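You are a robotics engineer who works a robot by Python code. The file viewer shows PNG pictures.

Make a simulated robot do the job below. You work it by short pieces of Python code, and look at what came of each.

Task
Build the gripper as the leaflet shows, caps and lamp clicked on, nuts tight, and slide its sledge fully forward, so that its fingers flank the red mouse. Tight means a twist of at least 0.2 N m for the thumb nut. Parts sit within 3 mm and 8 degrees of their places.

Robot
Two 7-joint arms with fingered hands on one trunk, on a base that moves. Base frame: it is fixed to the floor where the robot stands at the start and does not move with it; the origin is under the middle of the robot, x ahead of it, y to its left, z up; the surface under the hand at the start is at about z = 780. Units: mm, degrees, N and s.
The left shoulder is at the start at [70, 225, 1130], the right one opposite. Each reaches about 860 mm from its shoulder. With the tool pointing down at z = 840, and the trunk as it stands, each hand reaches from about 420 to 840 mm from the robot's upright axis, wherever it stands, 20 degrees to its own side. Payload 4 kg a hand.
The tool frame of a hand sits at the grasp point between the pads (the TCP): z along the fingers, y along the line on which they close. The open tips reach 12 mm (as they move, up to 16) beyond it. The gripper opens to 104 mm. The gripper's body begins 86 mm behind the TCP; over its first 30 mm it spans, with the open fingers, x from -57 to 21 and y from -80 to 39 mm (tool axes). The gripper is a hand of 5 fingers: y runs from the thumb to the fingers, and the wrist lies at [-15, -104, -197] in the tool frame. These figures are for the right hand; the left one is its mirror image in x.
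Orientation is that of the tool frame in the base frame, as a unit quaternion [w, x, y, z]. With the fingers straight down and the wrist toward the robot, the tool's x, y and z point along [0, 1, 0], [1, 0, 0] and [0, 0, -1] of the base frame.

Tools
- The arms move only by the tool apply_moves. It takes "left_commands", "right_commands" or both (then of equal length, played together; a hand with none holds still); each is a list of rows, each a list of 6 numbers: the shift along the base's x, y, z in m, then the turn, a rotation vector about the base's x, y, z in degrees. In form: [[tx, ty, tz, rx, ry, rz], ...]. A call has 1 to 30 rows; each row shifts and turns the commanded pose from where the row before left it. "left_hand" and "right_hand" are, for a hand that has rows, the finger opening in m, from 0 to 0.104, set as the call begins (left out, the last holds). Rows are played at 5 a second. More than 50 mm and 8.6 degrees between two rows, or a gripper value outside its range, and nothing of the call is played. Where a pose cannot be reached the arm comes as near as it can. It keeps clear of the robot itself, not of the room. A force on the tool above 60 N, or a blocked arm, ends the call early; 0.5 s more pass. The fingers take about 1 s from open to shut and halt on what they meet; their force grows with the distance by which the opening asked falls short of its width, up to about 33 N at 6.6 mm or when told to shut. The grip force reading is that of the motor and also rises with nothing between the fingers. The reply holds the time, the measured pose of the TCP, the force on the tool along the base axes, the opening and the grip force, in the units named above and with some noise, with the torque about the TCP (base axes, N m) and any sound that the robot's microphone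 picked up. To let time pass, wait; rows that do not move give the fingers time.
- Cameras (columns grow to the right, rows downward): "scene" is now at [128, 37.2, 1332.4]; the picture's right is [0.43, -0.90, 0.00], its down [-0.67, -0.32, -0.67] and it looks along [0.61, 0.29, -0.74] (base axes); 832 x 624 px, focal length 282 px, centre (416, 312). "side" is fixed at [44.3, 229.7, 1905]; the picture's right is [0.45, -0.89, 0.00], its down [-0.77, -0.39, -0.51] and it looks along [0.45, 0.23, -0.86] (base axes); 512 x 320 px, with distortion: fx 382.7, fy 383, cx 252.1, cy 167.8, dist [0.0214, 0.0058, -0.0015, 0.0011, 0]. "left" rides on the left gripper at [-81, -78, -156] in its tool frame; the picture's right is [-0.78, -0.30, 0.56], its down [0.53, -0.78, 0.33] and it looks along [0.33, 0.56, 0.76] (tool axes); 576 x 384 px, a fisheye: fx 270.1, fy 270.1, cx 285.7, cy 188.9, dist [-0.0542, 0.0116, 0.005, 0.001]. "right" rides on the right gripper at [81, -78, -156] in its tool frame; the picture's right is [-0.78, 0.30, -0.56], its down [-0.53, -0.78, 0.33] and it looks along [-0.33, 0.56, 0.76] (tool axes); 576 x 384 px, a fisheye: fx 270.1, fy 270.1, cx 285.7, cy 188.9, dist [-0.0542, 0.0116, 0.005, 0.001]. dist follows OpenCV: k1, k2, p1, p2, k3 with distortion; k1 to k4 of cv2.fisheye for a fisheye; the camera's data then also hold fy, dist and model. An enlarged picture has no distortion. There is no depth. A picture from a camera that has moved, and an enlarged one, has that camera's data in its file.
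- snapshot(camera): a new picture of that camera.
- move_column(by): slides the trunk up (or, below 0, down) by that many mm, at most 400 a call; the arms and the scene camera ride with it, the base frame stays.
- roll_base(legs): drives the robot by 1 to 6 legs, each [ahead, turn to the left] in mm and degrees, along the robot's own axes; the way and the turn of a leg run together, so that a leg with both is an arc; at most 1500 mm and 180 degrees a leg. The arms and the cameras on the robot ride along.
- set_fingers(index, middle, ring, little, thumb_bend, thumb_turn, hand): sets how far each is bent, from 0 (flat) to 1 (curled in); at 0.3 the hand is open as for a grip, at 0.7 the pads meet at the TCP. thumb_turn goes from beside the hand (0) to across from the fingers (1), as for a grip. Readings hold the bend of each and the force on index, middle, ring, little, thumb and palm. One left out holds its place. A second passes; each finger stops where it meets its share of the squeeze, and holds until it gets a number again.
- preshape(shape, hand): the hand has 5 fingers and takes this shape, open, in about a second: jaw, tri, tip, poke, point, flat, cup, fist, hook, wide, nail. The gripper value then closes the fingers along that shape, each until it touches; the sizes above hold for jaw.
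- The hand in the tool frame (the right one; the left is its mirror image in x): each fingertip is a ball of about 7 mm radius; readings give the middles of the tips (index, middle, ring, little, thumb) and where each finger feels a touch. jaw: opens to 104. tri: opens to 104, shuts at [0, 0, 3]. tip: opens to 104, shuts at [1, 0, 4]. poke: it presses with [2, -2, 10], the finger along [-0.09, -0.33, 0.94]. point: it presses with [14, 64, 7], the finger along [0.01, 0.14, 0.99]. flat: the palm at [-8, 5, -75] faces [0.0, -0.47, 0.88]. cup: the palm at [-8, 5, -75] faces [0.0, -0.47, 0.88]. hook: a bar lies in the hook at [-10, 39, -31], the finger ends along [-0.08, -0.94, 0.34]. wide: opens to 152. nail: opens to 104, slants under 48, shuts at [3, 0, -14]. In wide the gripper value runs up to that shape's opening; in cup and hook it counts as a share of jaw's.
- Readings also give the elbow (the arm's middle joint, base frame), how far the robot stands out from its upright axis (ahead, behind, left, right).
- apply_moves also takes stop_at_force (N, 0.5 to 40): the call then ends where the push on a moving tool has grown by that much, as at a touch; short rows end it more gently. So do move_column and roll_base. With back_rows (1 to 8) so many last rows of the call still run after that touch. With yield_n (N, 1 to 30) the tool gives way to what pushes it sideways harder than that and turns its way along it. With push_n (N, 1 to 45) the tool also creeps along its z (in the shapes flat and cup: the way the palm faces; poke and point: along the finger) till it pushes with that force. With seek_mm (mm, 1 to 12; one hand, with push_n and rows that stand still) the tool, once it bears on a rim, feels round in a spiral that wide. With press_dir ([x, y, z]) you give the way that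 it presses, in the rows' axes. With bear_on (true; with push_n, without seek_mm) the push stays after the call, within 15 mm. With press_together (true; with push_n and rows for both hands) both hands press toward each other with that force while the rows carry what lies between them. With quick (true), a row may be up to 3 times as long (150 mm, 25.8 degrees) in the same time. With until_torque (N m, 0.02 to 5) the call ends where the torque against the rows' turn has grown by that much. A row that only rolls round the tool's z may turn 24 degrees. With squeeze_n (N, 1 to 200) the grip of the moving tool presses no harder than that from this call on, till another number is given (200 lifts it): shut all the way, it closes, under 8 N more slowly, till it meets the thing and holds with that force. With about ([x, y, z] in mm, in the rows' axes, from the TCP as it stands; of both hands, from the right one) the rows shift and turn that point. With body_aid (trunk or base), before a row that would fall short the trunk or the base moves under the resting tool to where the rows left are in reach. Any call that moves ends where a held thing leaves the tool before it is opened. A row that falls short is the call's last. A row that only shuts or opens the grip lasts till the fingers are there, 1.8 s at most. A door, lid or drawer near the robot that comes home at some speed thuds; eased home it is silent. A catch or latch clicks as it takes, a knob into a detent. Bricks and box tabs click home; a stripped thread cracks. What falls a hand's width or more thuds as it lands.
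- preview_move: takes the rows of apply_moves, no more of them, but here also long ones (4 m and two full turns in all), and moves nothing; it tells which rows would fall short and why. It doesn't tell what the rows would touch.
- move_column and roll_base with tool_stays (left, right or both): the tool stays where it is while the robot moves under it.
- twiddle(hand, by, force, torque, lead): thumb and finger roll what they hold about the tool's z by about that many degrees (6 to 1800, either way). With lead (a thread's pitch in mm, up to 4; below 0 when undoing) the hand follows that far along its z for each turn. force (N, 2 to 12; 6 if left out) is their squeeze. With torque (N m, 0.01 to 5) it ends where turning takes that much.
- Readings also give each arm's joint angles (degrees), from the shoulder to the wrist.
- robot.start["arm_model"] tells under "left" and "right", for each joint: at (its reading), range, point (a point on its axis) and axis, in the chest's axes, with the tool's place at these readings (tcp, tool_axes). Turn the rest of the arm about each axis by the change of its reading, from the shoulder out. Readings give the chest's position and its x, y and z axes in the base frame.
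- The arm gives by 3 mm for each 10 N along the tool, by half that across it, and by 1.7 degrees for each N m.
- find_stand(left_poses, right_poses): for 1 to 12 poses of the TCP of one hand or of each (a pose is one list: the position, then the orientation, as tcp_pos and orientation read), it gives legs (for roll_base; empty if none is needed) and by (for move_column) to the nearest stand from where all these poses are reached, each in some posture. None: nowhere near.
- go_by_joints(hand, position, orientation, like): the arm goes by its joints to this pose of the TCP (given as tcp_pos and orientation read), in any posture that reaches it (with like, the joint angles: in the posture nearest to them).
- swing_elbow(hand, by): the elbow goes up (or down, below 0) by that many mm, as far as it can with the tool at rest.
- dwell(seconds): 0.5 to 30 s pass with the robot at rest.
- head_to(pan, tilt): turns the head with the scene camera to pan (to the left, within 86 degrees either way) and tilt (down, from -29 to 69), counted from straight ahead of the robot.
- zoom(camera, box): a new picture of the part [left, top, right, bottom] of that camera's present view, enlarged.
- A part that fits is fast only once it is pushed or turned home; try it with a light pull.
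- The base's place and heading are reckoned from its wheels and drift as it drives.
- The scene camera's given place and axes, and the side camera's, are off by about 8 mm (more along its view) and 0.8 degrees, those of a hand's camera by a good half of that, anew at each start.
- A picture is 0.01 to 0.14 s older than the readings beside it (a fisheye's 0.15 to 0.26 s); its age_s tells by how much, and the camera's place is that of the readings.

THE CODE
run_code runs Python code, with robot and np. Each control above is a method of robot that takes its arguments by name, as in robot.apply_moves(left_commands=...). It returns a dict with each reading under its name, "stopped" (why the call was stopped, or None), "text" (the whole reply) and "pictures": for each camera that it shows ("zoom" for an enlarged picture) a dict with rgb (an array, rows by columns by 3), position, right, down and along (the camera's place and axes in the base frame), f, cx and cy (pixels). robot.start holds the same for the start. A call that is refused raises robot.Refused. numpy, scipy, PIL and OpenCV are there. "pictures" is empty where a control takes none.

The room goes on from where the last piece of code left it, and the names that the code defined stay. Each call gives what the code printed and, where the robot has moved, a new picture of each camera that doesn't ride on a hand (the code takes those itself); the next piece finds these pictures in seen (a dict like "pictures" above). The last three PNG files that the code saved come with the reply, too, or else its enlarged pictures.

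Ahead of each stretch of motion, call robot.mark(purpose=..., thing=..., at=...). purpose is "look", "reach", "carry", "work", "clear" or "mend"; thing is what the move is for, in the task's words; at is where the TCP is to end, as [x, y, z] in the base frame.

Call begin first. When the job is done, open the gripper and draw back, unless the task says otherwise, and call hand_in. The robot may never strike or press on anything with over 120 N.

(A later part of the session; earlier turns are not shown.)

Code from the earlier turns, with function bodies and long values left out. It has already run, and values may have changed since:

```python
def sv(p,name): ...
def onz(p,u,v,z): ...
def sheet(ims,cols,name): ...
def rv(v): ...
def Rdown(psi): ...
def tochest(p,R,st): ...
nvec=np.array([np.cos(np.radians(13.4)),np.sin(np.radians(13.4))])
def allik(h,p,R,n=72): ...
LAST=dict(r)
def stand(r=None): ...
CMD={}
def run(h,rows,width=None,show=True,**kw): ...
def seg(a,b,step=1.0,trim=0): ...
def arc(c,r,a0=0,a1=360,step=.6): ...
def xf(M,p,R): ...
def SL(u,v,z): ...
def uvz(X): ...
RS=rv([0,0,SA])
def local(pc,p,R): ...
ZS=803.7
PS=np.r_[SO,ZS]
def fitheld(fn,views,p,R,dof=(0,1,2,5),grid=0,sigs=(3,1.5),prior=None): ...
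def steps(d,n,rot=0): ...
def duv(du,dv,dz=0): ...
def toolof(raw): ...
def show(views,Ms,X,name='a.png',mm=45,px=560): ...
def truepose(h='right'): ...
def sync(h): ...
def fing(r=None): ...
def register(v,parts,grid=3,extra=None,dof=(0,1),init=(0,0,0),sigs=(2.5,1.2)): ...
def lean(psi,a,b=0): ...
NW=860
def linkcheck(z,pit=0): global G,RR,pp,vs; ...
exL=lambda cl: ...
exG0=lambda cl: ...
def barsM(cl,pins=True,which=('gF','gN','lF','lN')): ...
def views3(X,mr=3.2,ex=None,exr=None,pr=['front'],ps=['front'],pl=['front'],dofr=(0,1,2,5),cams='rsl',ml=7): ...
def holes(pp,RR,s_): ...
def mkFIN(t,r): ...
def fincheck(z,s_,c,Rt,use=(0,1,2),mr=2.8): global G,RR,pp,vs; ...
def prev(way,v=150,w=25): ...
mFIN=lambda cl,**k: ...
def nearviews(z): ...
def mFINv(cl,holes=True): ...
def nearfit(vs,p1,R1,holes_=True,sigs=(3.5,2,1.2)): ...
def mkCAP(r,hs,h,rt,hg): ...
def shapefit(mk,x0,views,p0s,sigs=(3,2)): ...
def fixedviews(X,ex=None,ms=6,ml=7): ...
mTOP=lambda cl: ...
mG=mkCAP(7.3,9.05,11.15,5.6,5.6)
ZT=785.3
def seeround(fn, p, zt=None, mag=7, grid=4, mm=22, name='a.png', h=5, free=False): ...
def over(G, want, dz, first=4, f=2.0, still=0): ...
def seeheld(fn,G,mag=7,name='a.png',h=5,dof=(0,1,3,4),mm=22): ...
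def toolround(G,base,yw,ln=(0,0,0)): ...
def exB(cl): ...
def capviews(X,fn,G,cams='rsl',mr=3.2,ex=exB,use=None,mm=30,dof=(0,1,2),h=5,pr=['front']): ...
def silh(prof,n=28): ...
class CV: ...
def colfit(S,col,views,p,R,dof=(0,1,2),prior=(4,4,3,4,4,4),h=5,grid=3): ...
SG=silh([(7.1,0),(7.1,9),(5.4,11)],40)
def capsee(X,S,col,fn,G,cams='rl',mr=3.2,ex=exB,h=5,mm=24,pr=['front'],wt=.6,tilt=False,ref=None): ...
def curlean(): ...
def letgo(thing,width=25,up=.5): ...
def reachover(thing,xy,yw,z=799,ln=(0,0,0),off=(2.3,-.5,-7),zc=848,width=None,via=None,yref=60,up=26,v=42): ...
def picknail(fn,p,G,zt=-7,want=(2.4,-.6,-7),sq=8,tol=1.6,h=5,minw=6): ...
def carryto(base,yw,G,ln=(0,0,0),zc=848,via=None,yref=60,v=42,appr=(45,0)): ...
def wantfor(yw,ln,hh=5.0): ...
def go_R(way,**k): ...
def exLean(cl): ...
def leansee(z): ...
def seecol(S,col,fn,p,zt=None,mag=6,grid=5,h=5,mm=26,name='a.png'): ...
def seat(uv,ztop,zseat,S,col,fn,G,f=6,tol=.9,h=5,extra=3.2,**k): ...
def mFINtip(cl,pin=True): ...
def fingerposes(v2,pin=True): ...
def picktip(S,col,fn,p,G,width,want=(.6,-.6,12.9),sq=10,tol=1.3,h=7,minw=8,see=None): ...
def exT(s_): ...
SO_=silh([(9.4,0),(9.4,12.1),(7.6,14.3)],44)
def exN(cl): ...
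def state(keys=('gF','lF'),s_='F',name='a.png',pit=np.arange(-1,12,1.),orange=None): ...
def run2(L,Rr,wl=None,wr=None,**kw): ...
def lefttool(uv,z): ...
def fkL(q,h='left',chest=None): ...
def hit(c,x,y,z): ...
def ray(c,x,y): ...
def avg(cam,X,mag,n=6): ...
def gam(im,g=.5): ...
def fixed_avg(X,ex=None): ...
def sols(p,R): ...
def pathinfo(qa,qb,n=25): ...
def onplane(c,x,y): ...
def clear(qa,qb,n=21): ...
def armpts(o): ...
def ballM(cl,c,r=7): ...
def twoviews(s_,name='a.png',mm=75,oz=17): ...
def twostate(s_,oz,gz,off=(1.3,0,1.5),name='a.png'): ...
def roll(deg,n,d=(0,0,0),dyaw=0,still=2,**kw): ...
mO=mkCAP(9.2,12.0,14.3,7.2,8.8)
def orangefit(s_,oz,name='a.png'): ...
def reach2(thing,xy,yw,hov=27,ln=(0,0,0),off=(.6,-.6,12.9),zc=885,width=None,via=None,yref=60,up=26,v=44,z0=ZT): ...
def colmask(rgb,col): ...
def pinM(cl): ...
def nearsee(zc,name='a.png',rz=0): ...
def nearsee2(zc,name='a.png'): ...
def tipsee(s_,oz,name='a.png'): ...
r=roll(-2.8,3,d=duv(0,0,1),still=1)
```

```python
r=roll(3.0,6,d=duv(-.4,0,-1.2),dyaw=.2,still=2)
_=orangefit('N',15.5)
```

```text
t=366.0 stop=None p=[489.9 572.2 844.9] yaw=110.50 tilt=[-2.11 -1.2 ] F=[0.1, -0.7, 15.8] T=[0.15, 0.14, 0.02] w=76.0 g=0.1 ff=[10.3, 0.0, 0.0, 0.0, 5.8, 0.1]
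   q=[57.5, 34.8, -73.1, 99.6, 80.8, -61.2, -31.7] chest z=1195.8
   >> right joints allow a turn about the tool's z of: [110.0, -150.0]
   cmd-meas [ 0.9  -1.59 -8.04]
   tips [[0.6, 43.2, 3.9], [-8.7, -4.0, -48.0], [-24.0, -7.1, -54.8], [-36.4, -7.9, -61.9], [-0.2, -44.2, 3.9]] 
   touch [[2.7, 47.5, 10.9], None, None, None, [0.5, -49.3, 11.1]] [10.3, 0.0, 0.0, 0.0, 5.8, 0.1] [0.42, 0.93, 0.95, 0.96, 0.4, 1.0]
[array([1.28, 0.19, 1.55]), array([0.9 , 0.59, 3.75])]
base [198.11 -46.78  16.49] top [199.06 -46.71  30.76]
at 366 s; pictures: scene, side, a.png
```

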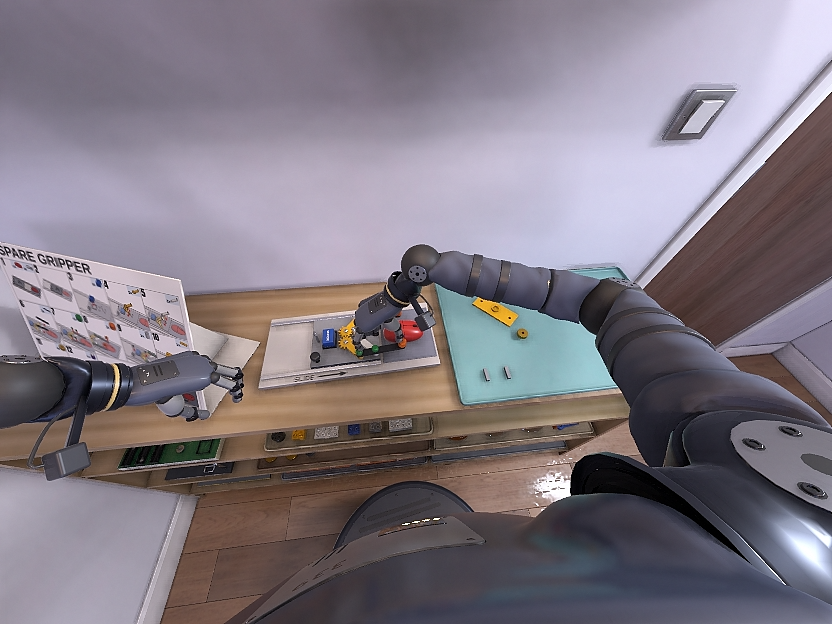

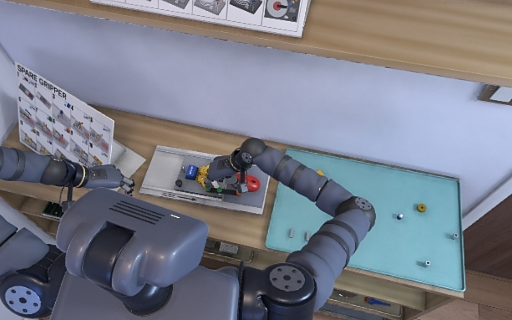

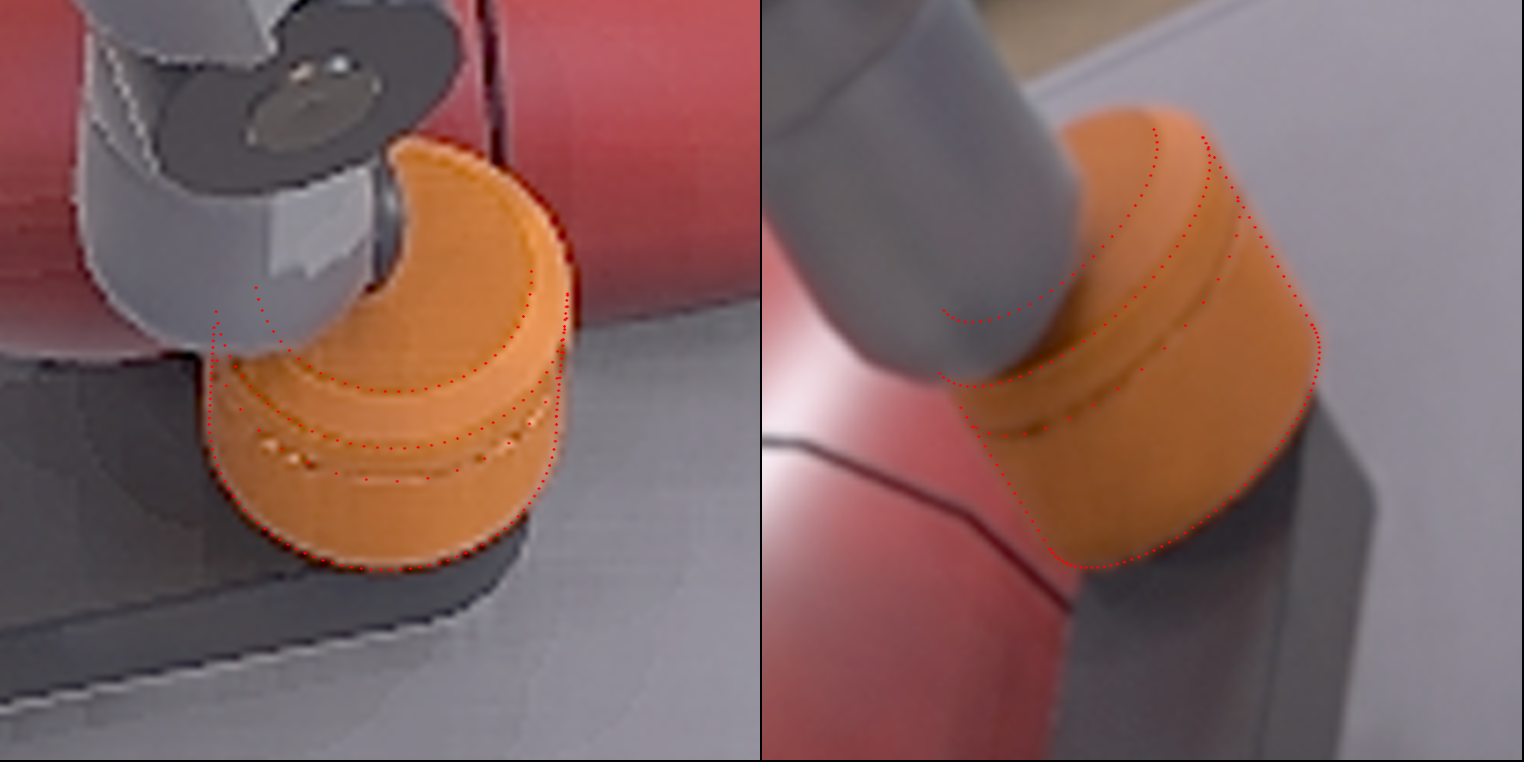

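```python
r=roll(1.0,5,d=duv(0,0,-1.6),still=1)
_=orangefit('N',14.6)
```

```text
t=367.4 stop=None p=[491.7 573.  844.5] yaw=110.50 tilt=[-1.38 -0.72] F=[0.4, -0.2, 18.0] T=[0.2, 0.14, -0.02] w=74.2 g=0.1 ff=[11.1, 0.0, 0.1, 0.0, 5.9, 0.0]
   q=[57.0, 35.1, -72.7, 99.5, 81.4, -60.4, -32.6] chest z=1195.8
   >> right joints allow a turn about the tool's z of: [120.0, -150.0]
   >> heard: snap
   cmd-meas [ -0.84  -2.56 -10.14]
   tips [[0.6, 43.2, 3.9], [-8.7, -4.0, -48.0], [-24.0, -7.1, -54.8], [-36.4, -7.9, -61.9], [-0.1, -45.1, 2.7]] 
   touch [[2.7, 46.5, 11.5], None, None, None, [2.1, -49.7, 10.8]] [11.1, 0.0, 0.1, 0.0, 5.9, 0.0] [0.42, 0.93, 0.95, 0.96, 0.41, 1.0]
[array([1.26, 0.36, 1.55]), array([1.03, 0.65, 3.75])]
base [198.12 -46.59  15.09] top [198.77 -46.58  29.37]
at 367 s; pictures: scene, side, a.png
```

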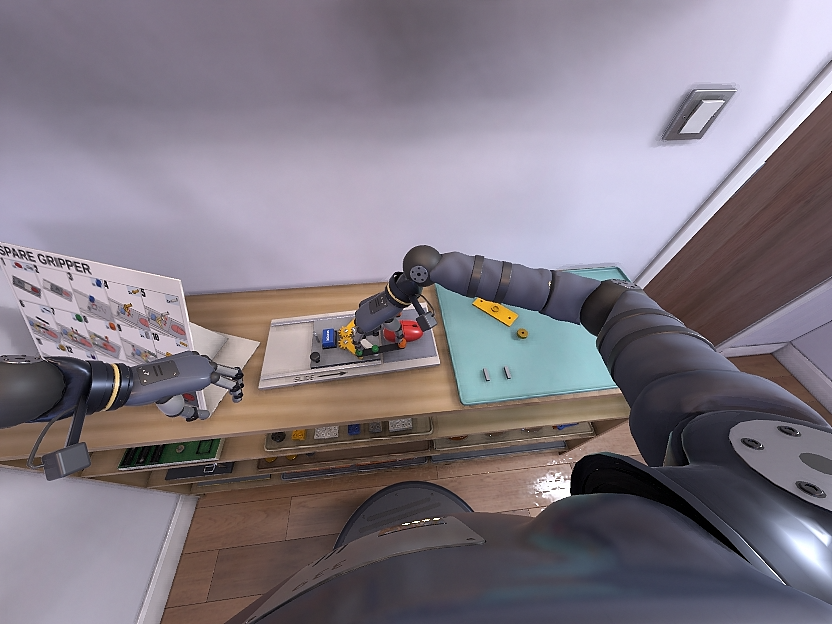

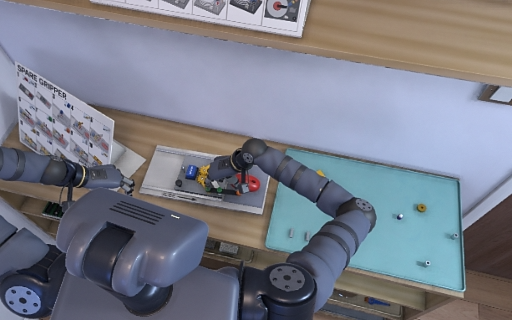

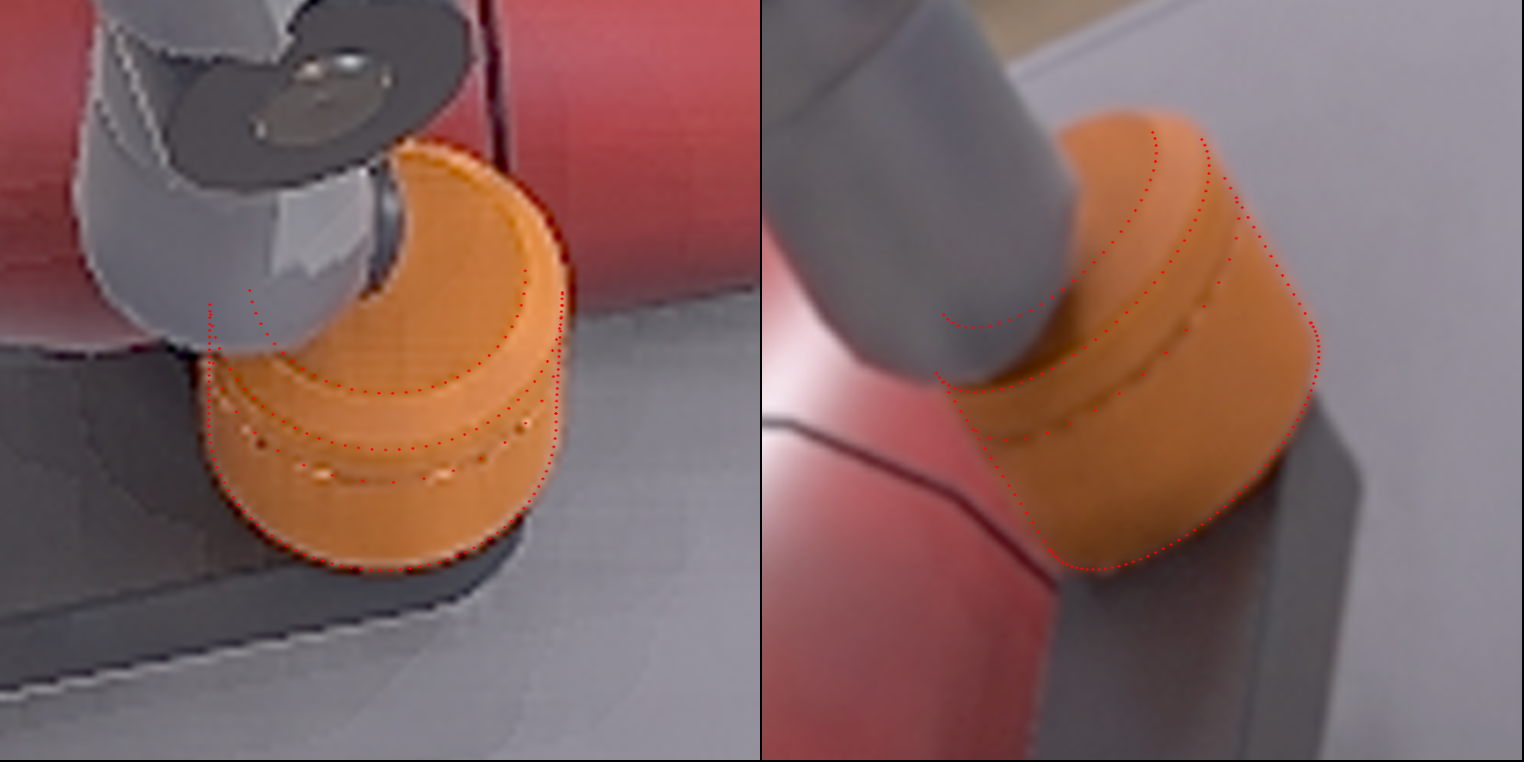

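```python
def mSP(cl,r=6.75,h=23.5,ri=3.6):
    az=np.degrees(np.arctan2(cl[1],cl[0])); o=[arc([0,0,0],r,az-90,az+90,.5),arc([0,0,h],r-.3,0,360,.7),arc([0,0,h],ri,0,360,.7)]
    for s_ in(-90,90):
        q=r*np.array([np.cos(np.radians(az+s_)),np.sin(np.radians(az+s_))]); o.append(seg([*q,0],[*q,h],.7))
    return np.vstack(o)
robot.mark(purpose='clear',thing='near finger',at=[float(x) for x in CMD['right'][0]+[0,0,20]])
r=roll(-3.5,2,d=(0,0,9),still=0,show=False); print([l for l in r['text'].split('\n') if 'heard' in l])
r=reach2('first metal spacer',(561,-66),40,hov=23,off=(.6,-.3,21),width=30,up=24)
if r: fing(); pS,G=seeround(mSP,np.array([561,-66,ZT]))
```

```text
   tips [[-0.3, 44.3, 3.6], [-8.7, -4.0, -48.0], [-24.0, -7.1, -54.8], [-36.4, -7.9, -61.9], [-0.1, -45.1, 2.7]] 
   touch [[2.9, 48.0, 10.5], None, None, None, None] [0.9, 0.1, 0.1, 0.0, 0.0, 0.1] [0.41, 0.93, 0.95, 0.96, 0.41, 0.99]
[]
rows 20 wall 177
t=372.5 stop=None p=[564.2 -67.  830.5] yaw=40.31 tilt=[-0.01  0.26] F=[0.3, -0.1, -0.3] T=[-0.01, 0.0, 0.01] w=29.5 g=0.0 ff=[0.0, 0.0, 0.0, 0.1, 0.1, 0.0]
   q=[76.6, 106.4, -114.4, 77.9, 150.4, -40.1, -84.3] chest z=1193.2
   >> right joints allow a turn about the tool's z of: [40.0, -110.0]
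   cmd-meas [-2.58  0.73 -1.2 ]
   tips [[0.0, 21.8, 3.9], [-8.7, -4.0, -48.0], [-24.0, -7.1, -54.8], [-35.7, -8.1, -61.0], [0.2, -23.8, 3.6]] 
   touch None [0.0, 0.0, 0.0, 0.1, 0.1, 0.0] [0.58, 0.93, 0.95, 0.96, 0.59, 1.0]
base in tool [ 1.5  -3.42 44.07] world [560.37 -66.14 785.3 ] score 1.14
at 373 s; pictures: scene, side, a.png
```

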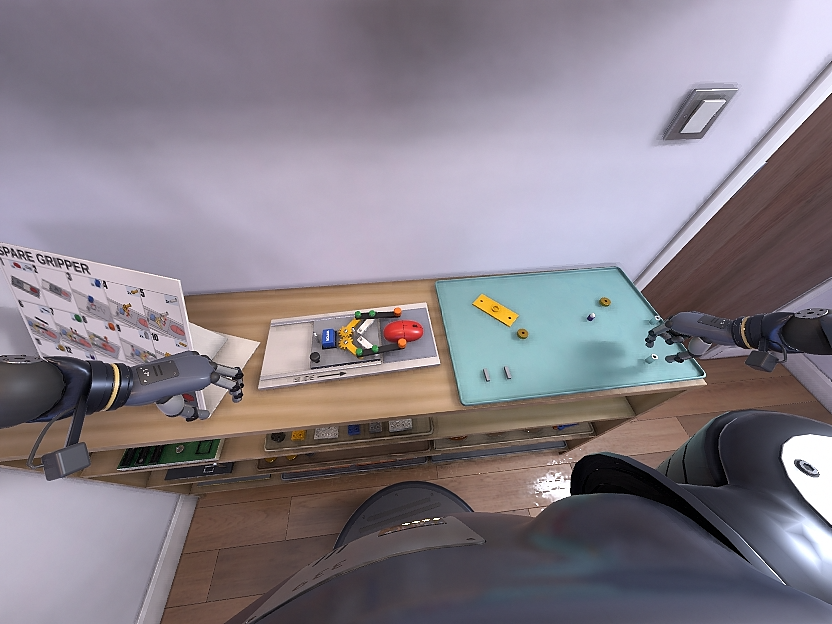

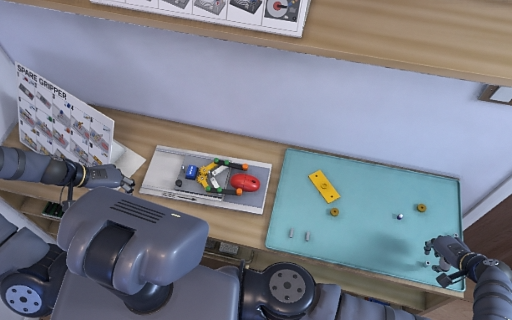

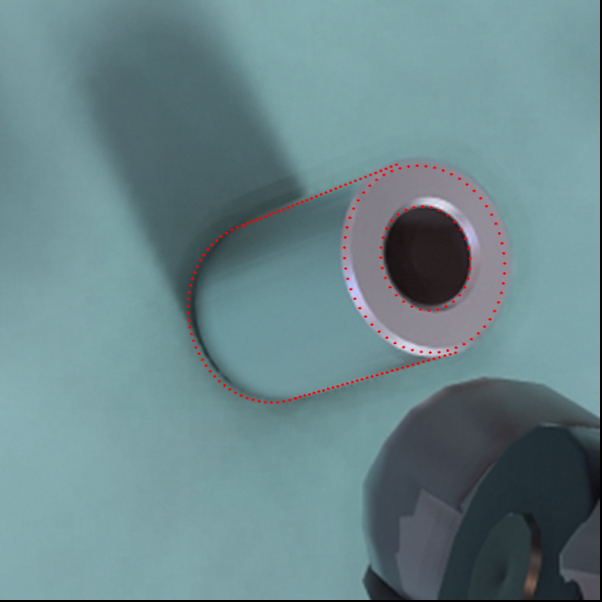

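```python
def allcaps(name='b.png'):
    X=SL(140,0,ZS+16); v2=[register(avg('scene',X,6,3),['front'],extra=exB,init=(1.15,-.1,1.55),grid=1),register(avg('left',X,5,3),['front'],extra=exB,init=(-1.2,.8,3.75),grid=2)]; print([v[3] for v in v2]); Ms=[[],[]]
    for k,nom in (('gF',(98.1,54.3)),('lF',(134.1,51.3)),('gN',(98.1,-54.3)),('lN',(134.1,-51.3)),('oF',(197.8,46)),('oN',(197.8,-46))):
        S,col,fn,h,z=(SO_,'orange',mO,7,15) if k[0]=='o' else (SG,'green',mG,5,16)
        q,Q,c=colfit(S,col,v2,SL(*nom,ZS+z),np.eye(3),dof=(0,1,2,3,4),prior=(4,4,4,4,4,4),grid=2,h=h); print(k,uvz(q)-[0,0,ZS],'off nominal',uvz(q)[:2]-nom,'axis',(RS.T@Q[:,2])[:2],c)
        for i in(0,1): Ms[i].append(xf(fn(local(v2[i][0],q,Q)),q,Q))
    show(v2,[np.vstack(m) for m in Ms],X,mm=85,px=900,name=name)
allcaps()
sync('right')
seeSP=lambda p,zt=None: seeround(mSP,p,zt=zt,grid=3,h=12,mm=26)
G=picktip(None,None,mSP,pS,G,30,want=(.5,-.6,21),sq=8,see=seeSP,minw=4); print(G)
```

```text
[array([1.12, 0.09, 1.55]), array([-0.43,  0.12,  3.75])]
gF [99.21 53.94 16.3 ] off nominal [ 1.11 -0.36] axis [-0.08 -0.04] [2.04, 0.73]
lF [134.35  51.37  16.28] off nominal [0.25 0.07] axis [-0.07 -0.03] [2.8, 0.64]
gN [ 99.05 -54.53  16.18] off nominal [ 0.95 -0.23] axis [-0.06 -0.  ] [1.82, 0.93]
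lN [134.92 -51.65  16.11] off nominal [ 0.82 -0.35] axis [-0.06  0.03] [3.53, 0.84]
oF [198.12  47.98  15.42] off nominal [0.32 1.98] axis [ 0.   -0.08] [0.34, 0.51]
oN [198.1  -45.68  15.08] off nominal [0.3  0.32] axis [0.02 0.01] [1.2, 0.52]
shift [ -2.93  -1.04 -23.05]
t=373.9 stop=None p=[559.  -67.  806.2] yaw=40.31 tilt=[-0.01  0.26] F=[-0.6, -0.2, 0.1] T=[-0.04, 0.03, 0.0] w=29.5 g=0.1 ff=[0.1, 0.0, 0.0, 0.0, 0.0, 0.0]
   q=[84.2, 105.3, -124.3, 75.8, 152.8, -38.7, -88.2] chest z=1192.9
   >> right joints allow a turn about the tool's z of: [40.0, -110.0]
   cmd-meas [2.28 0.84 0.09]
   tips [[0.0, 21.8, 3.9], [-8.7, -4.0, -48.0], [-24.0, -7.1, -54.8], [-35.7, -8.1, -61.0], [0.2, -23.8, 3.6]] 
   touch None [0.1, 0.0, 0.0, 0.0, 0.0, 0.0] [0.58, 0.93, 0.95, 0.96, 0.59, 1.0]
base in tool [ 1.43 -1.27 19.61] world [556.62 -65.75 785.3 ] score 1.12
t=376.0 stop=None p=[557.6 -68.5 805.6] yaw=40.31 tilt=[-0.01  0.26] F=[0.4, -0.2, -0.1] T=[-0.01, 0.0, 0.0] w=7.2 g=7.3 ff=[6.9, 0.0, 0.0, 0.0, 7.1, 0.0]
   q=[84.2, 105.4, -124.2, 76.0, 152.7, -38.7, -88.2] chest z=1192.9
   >> right joints allow a turn about the tool's z of: [40.0, -110.0]
   cmd-meas [2.92 2.61 0.7 ]
   tips [[0.9, 9.0, 4.3], [-8.0, -3.5, -56.0], [-25.0, -5.7, -64.2], [-36.5, -7.5, -69.5], [0.0, -13.3, 2.7]] 
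   touch [[-0.2, 6.2, 3.4], None, None, None, [-1.1, -7.2, 2.5]] [6.9, 0.0, 0.0, 0.0, 7.1, 0.0] [0.66, 0.99, 1.0, 1.0, 0.66, 1.0]
(array([ 0.5 , -0.6 , 19.61]), array([[-0.65,  0.76,  0.  ],
       [ 0.76,  0.65, -0.  ],
       [-0.01,  0.  , -1.  ]]))
at 376 s; pictures: scene, side, b.png, a.png
```

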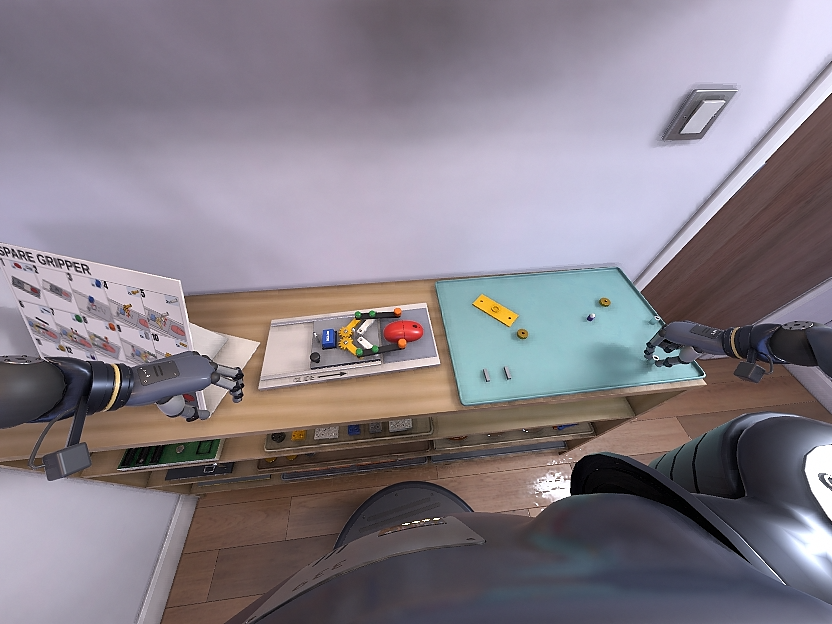

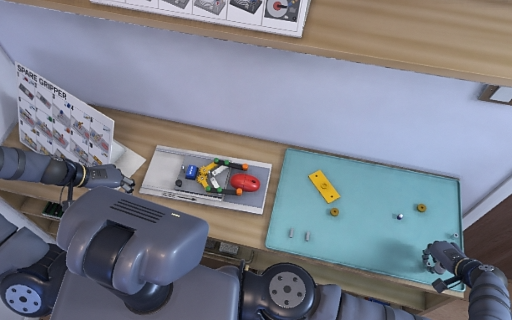

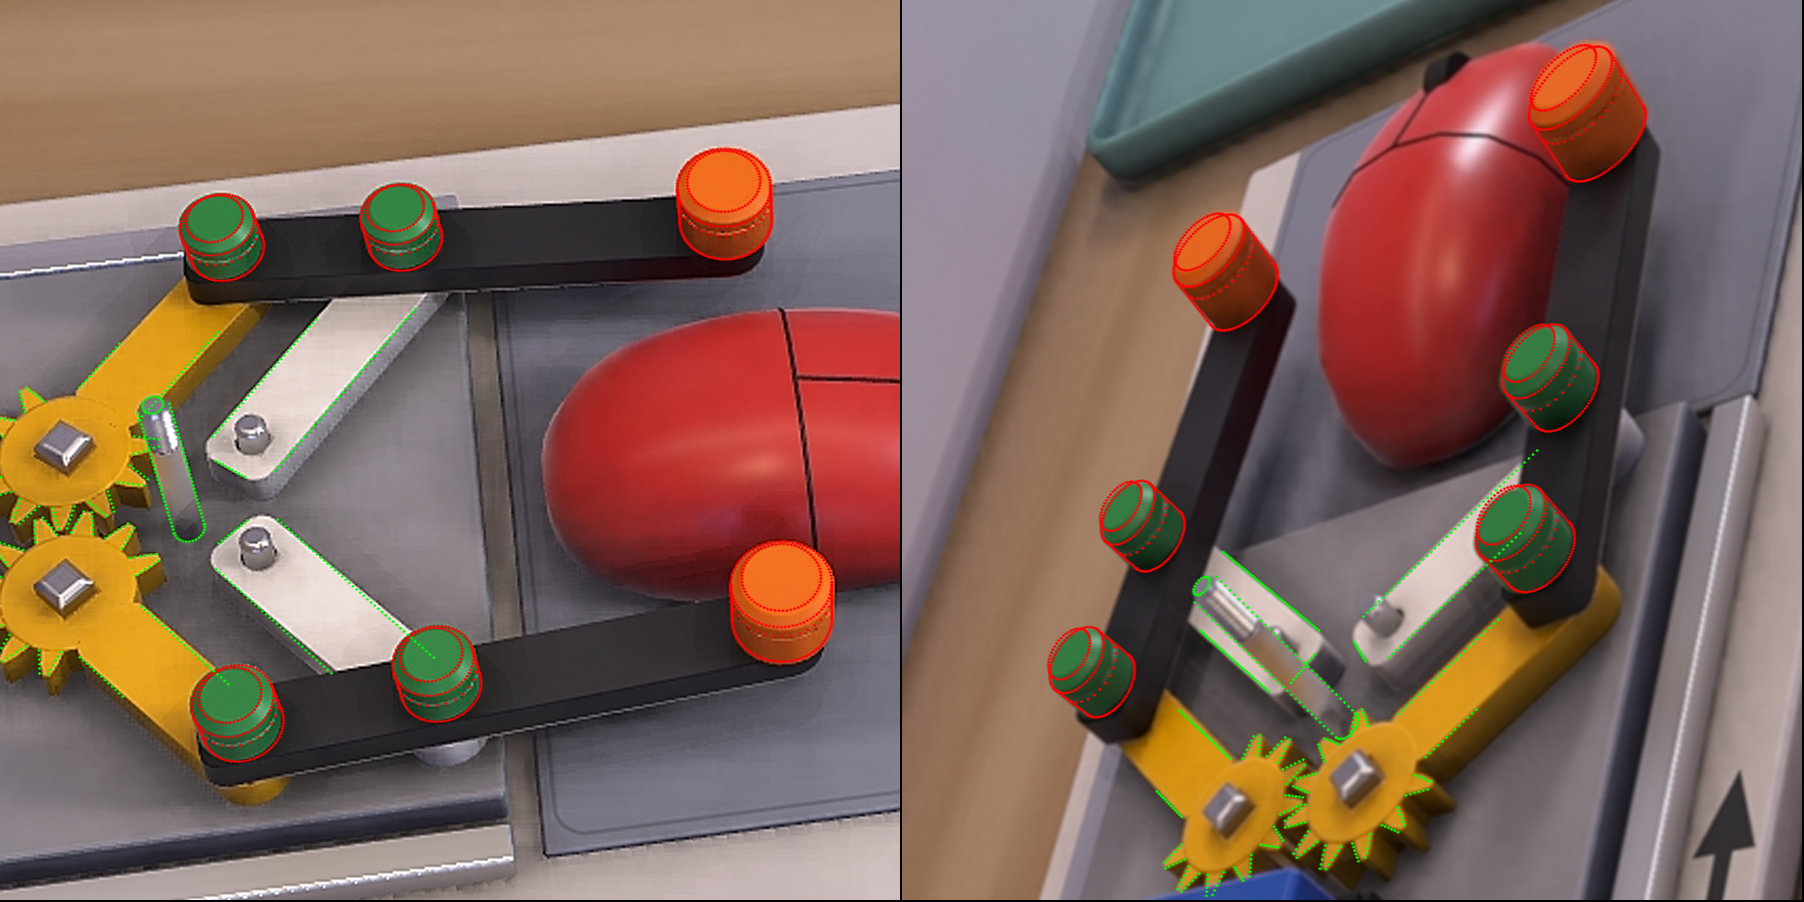

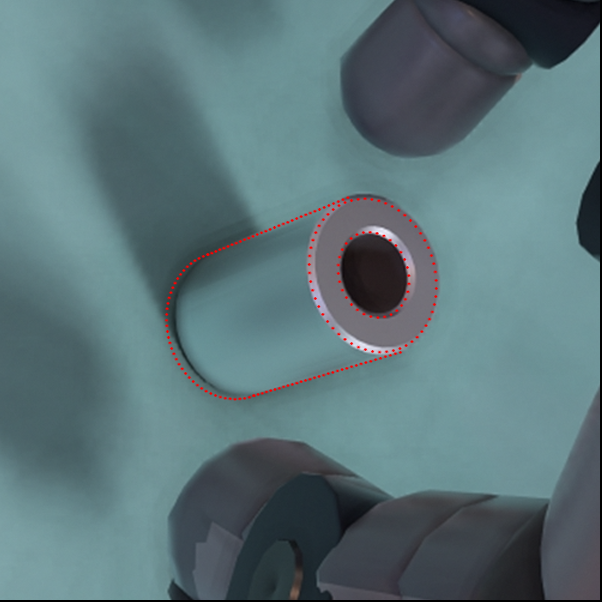

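```python
G=(np.array([.3,-1.5,19.8]),G[1]); G=seeheld(mSP,G,h=12,mm=24,name='b.png')
def uprightG(G,yw): return (G[0],Rdown(yw).T)
def spsee(uv,zc,G,name='a.png',parts=['front'],ex=exB,h=12,fn=mSP,mr=3.0):
    X=SL(uv[0],uv[1],ZS+zc*.6)
    vs=[register(avg('right',X,mr,3),parts,extra=ex,dof=(0,1,5),init=(0,1,1.2),grid=4),register(avg('scene',X,6,3),parts,extra=ex,init=(1.12,0,1.55),grid=1),register(avg('left',X,6,3),parts,extra=ex,init=(-.6,.6,3.75),grid=2)]
    print('reg',[(v[3],round(float(v[4]),2)) for v in vs])
    v=vs[0]; tq,tR=toolof(v[1]); p=PS+rv([0,0,-v[4]])@(tq+tR@G[0]-PS-v[3]); R=rv([0,0,-v[4]])@tR@G[1]; print('pred',uvz(p)-[0,0,ZS],RS.T@R[:,2])
    p,R,Ms=fitheld(fn,vs,p,R,dof=(0,1,2),grid=1.5,sigs=(2.5,1.5),prior=(3,3,3)); print('fit3',uvz(p)-[0,0,ZS])
    p2,R2,Ms=fitheld(fn,vs,p,R,dof=(0,1,2,3,4),sigs=(1.5,1.1),prior=(3,3,3,4,4)); print('fit5',uvz(p2)-[0,0,ZS],RS.T@R2[:,2])
    vv=[(v[0],dict(v[1],rgb=gam(v[1]['rgb'],.75)),v[2]) for v in vs]
    show(vv,[np.vstack([M,xf(seg([0,0,-12],[0,0,0],.8),p2,R2)]) for M in Ms],p2+[0,0,2],mm=32,px=640,name=name); return uvz(p2)-[0,0,ZS],R2,vs
tilt=np.degrees(np.arccos((truepose()[1]@G[1])[2,2])); print('tilt',tilt)
if tilt<4:
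    sync('right'); G1=G; G=uprightG(G,100); base=SL(88,0,ZS+1.7+42+7)
    robot.mark(purpose='carry',thing='first metal spacer',at=[float(x) for x in toolround(G,SL(88,0,ZS+4),100)])
    r=carryto(base,100,G,zc=888,via=[(np.array([560,130,880.]),52,np.zeros(3)),(np.array([548,380,890.]),80,np.zeros(3))],yref=60)
    if r: c,R2,vs=spsee((88,0),49,G1)
```

```text
base in tool [-2.59 -0.98 19.78] axis [-0.02  0.02  1.  ] score 1.13
tilt 1.640113932721637
rows 22 wall 145
t=380.0 stop=stopped in row 18 (right hand): the held thing left the tool; the commanded pose is now the measured one p=[535.4 546.5 896. ] yaw=93.44 tilt=[0.46 0.01] F=[-0.2, -0.3, 0.5] T=[0.02, 0.01, -0.02] w=0.0 g=6.6 ff=[0.0, 0.0, 0.1, 0.1, 0.0, 0.0]
   q=[71.4, 44.5, -83.9, 104.6, 84.0, -50.1, -14.3] chest z=1192.5
   >> right joints allow a turn about the tool's z of: [170.0, -160.0]
   >> stopped in row 18 (right hand): the held thing left the tool; the commanded pose is now the measured one
   cmd-meas [-1.7   1.7  -1.96]
   tips [[1.2, 4.9, 5.0], [-9.1, -4.3, -46.5], [-24.4, -7.0, -55.4], [-35.7, -7.8, -61.4], [-0.4, -6.8, 2.9]] 
   touch None [0.0, 0.0, 0.1, 0.1, 0.0, 0.0] [0.68, 0.93, 0.95, 0.96, 0.7, 1.0]
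reg [(array([-1.61, -0.4 ,  1.2 ]), 0.69), (array([1.12, 0.03, 1.55]), 0.0), (array([-0.14, -0.6 ,  3.75]), 0.0)]
pred [182.37 -11.29  69.38] [ 0.   -0.03  1.  ]
fit3 [181.69 -12.52  69.44]
fit5 [182.69 -13.87  70.1 ] [-0.04  0.04  1.  ]
at 381 s; pictures: scene, side, b.png, a.png
```

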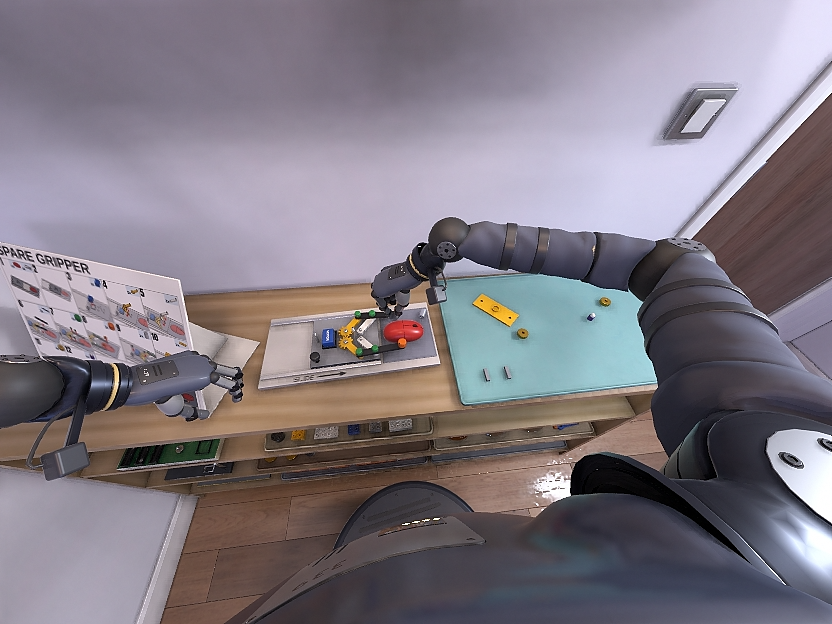

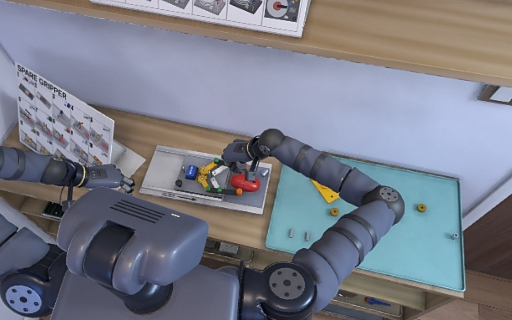

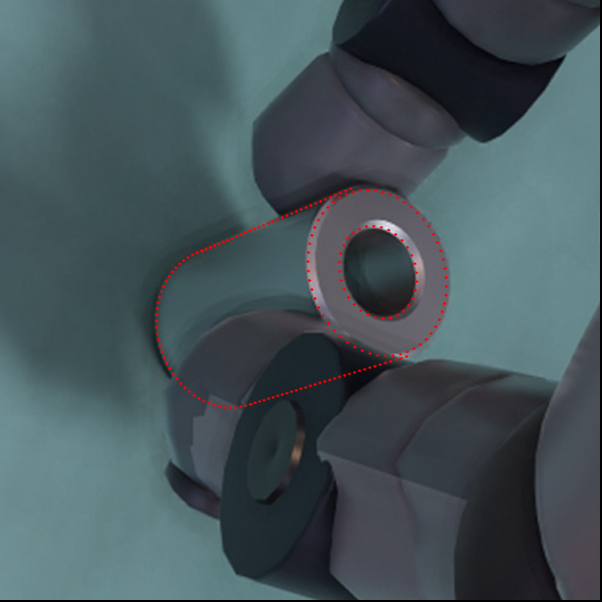

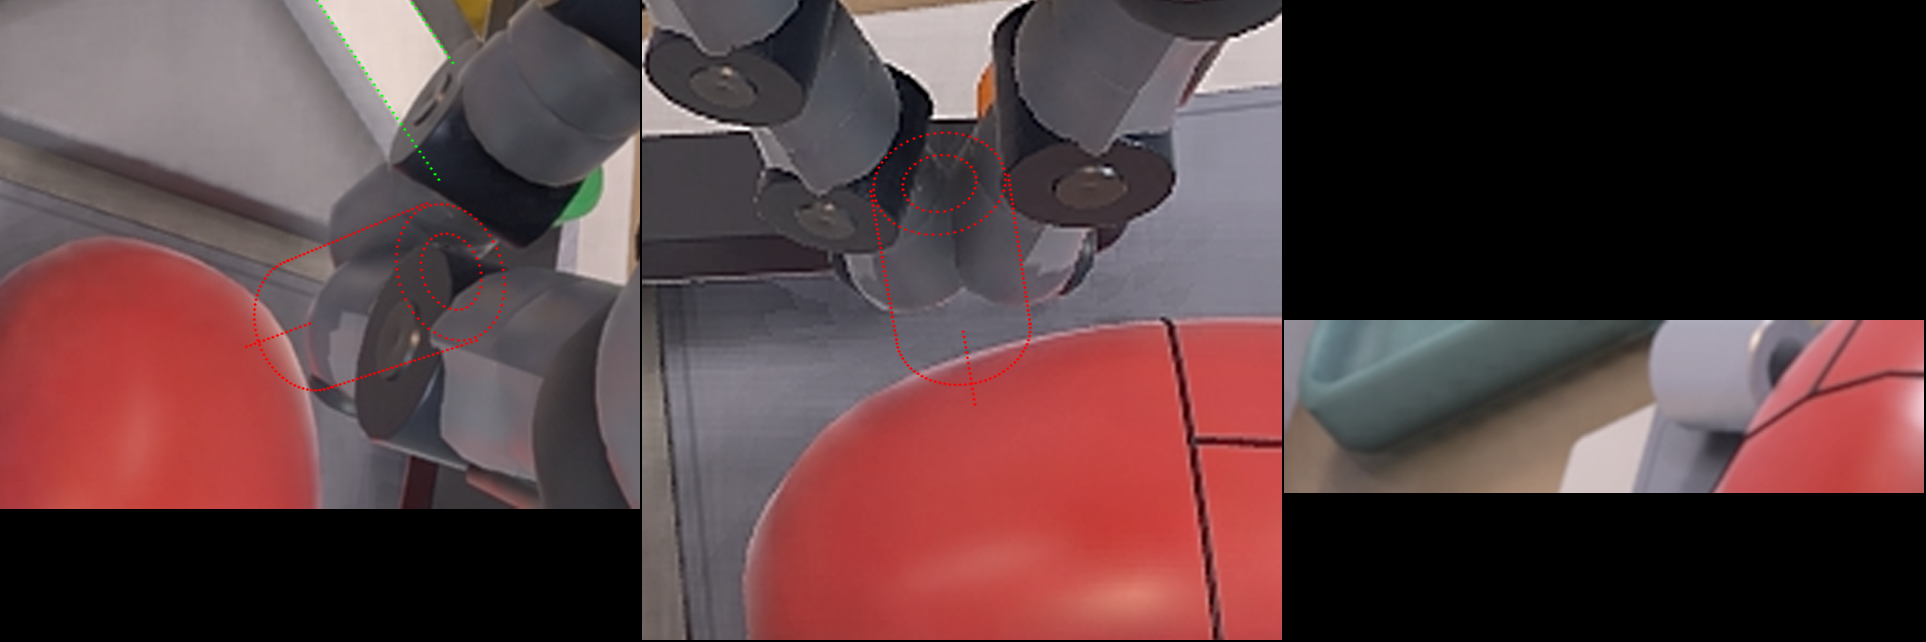

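```python
print(LAST['text'][-300:])
X=SL(240,35,ZS-3)
a=avg('scene',X,6,2); b=avg('left',X,7,2); c=avg('right',X,2.5,2); d=avg('side',X,6,2)
sv(a[1],'a.png'); sheet([b[1]['rgb'],c[1]['rgb'],d[1]['rgb']],3,'b.png')
```

```text
ds out: [565.0, 270.0, 544.0, 513.0]
chest position: [43.0, 427.3, 1192.5]
chest axes: [[0.9232, 0.3844, 0.0012], [-0.3844, 0.9232, 0.0024], [-0.0002, -0.0027, 1.0]]
head pan, tilt: [-15.0, 52.1]
stopped in row 18 (right hand): the held thing left the tool; the commanded pose is now the measured one
at 381 s; pictures: a.png, b.png
```

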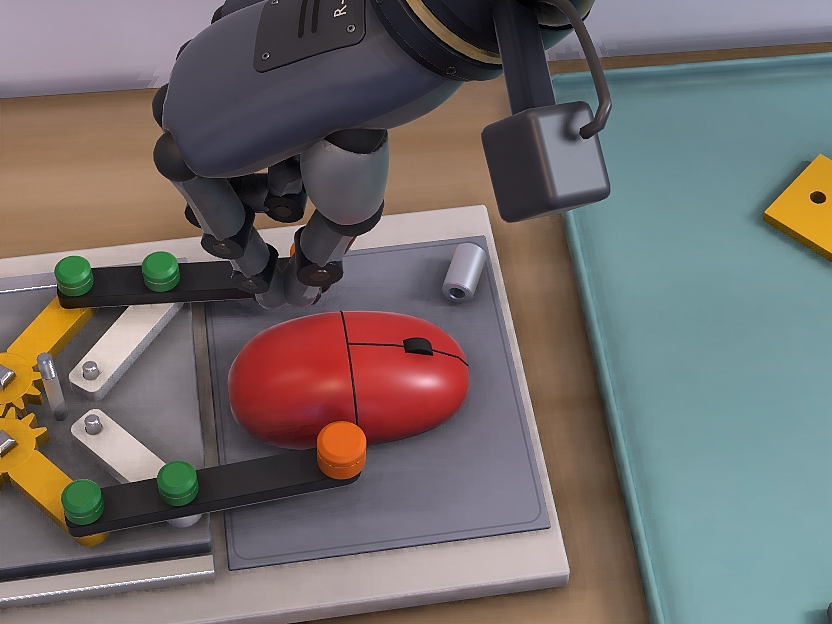

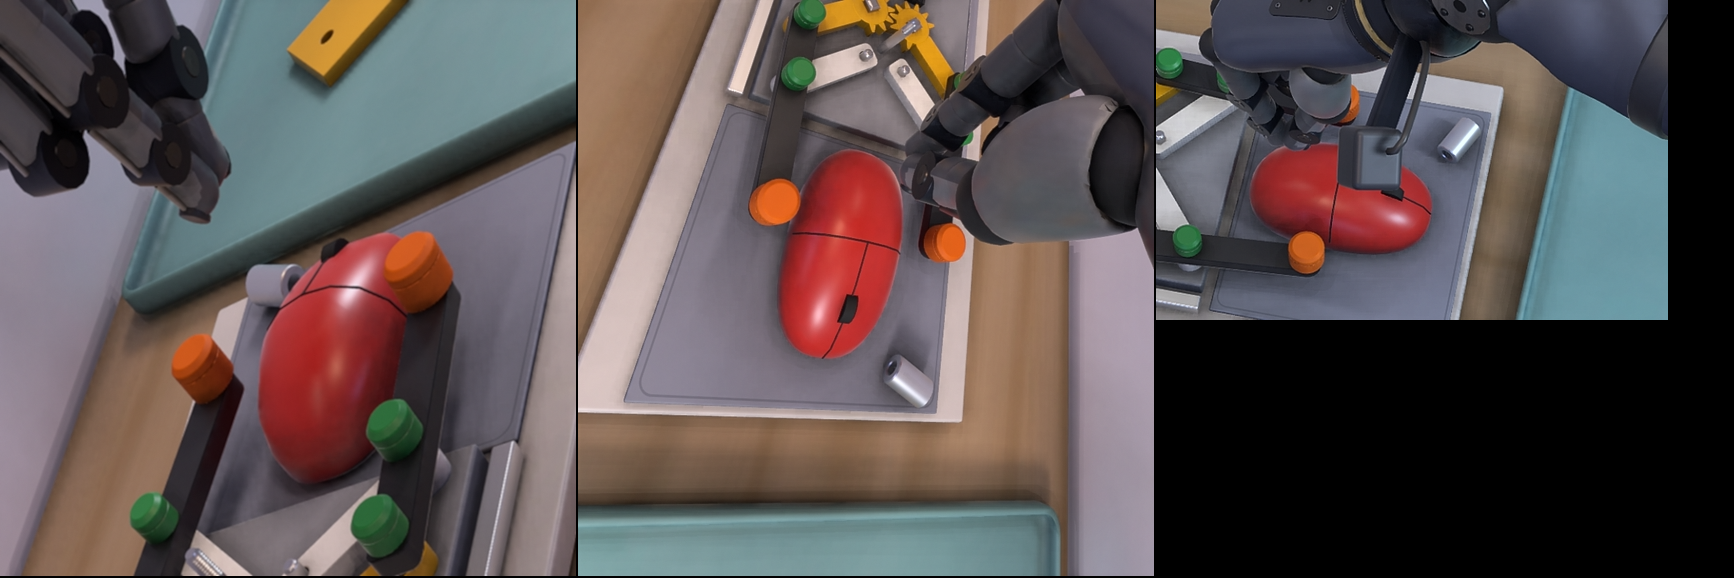

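```python
def mSPany(cl,r=6.75,h=23.5,ri=3.6):
    az=np.degrees(np.arctan2(cl[1],cl[0])); o=[]
    for z,vis in((0,cl[2]<0),(h,cl[2]>h)):
        o+=[arc([0,0,z],r-.2,0,360,.7),arc([0,0,z],ri,0,360,.7)] if vis else [arc([0,0,z],r,az-90,az+90,.6)]
    for s_ in(-90,90):
        q=r*np.array([np.cos(np.radians(az+s_)),np.sin(np.radians(az+s_))]); o.append(seg([*q,0],[*q,h],.7))
    return np.vstack(o)
X=SL(190,10,ZS+5)
vsc=register(avg('scene',X,5,3),['front'],extra=exB,init=(1.12,0,1.55),grid=1); vr=register(avg('right',SL(180,0,ZS),2.2,3),['front'],extra=exB,dof=(0,1,5),init=(0,1,1.2),grid=4); print(vsc[3],vr[3:])
A=onz(a[0],457,293,ZS-9+6.75+1.55)-[1.1,0,1.55]; B=onz(a[0],473,253,ZS-9+6.75+1.55)-[1.1,0,1.55]; e=(B-A)/np.linalg.norm(B-A); print(uvz(A),uvz(B),np.degrees(np.arctan2(e[1],e[0])))
R=np.c_[np.cross([0,0,1],e),[0,0,1],e]; R[:,0]=np.cross(R[:,1],R[:,2])
p,R,Ms=fitheld(mSPany,[vsc,vr],A,R,dof=(0,1,5),grid=3,sigs=(3,2)); p,R,Ms=fitheld(mSPany,[vsc,vr],p,R,dof=(0,1,2,5),sigs=(2,1.2))
pL,eL=p+R[:,2]*11.75,R[:,2]; azL=np.degrees(np.arctan2(eL[1],eL[0])); print('middle',pL,uvz(pL)-[0,0,ZS],'axis',azL)
show([vsc,vr],Ms,pL,mm=30,px=600)
st=stand(); qn=np.array(LAST['right_joint angles'])
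for al in(-40,-45,-50,-55,45):
    ywp=azL+90; Rt=rv(lean(ywp,al))@Rdown(ywp); tp=(pL+eL*3 if al<0 else np.array([560,380,800.]))-Rt@[.4,0,3.5]
    o=allik('right',*tochest(tp,Rt,st)); Q,EE,mg,d=o; i=np.argmin(np.abs(Q-qn).max(1)+1000*(mg<8)); W=tp+Rt@[-15,-104,-197]
    print(al,'z axis',Rt[:,2],'q',Q[i].round(),int(mg[i]),'wrist',W.round(),'wall',int(NW-W[:2]@nvec-48))
```

```text
[1.17 0.1  1.55] (array([-1.92, -0.87,  1.7 ]), np.float64(0.7389536818863292))
[258.56  39.6  801.45] [269.12  60.31 801.45] -11.084749758786385
middle [620.74 485.99 802.32] [264.74  53.    -1.38] axis -10.344820666501228
-40 z axis [ 0.63 -0.12 -0.77] q [ 11.  24. -27. 109.  12. -56. -36.] 34 wrist [490. 404. 966.] wall 241
-45 z axis [ 0.7  -0.13 -0.71] q [  1.   0.  -7. 110.   7. -56. -66.] 23 wrist [476. 407. 955.] wall 254
-50 z axis [ 0.75 -0.14 -0.64] q [ -1.  -4.  -5. 110.   4. -50. -73.] 19 wrist [464. 409. 943.] wall 266
-55 z axis [ 0.81 -0.15 -0.57] q [ -4.  -8.  -3. 109.   3. -44. -80.] 14 wrist [452. 411. 930.] wall 276
45 z axis [-0.7   0.13 -0.71] q [ 42.  47. -55.  65. 120. -80. -43.] 34 wrist [692. 250. 931.] wall 81
at 381 s; pictures: a.png
```

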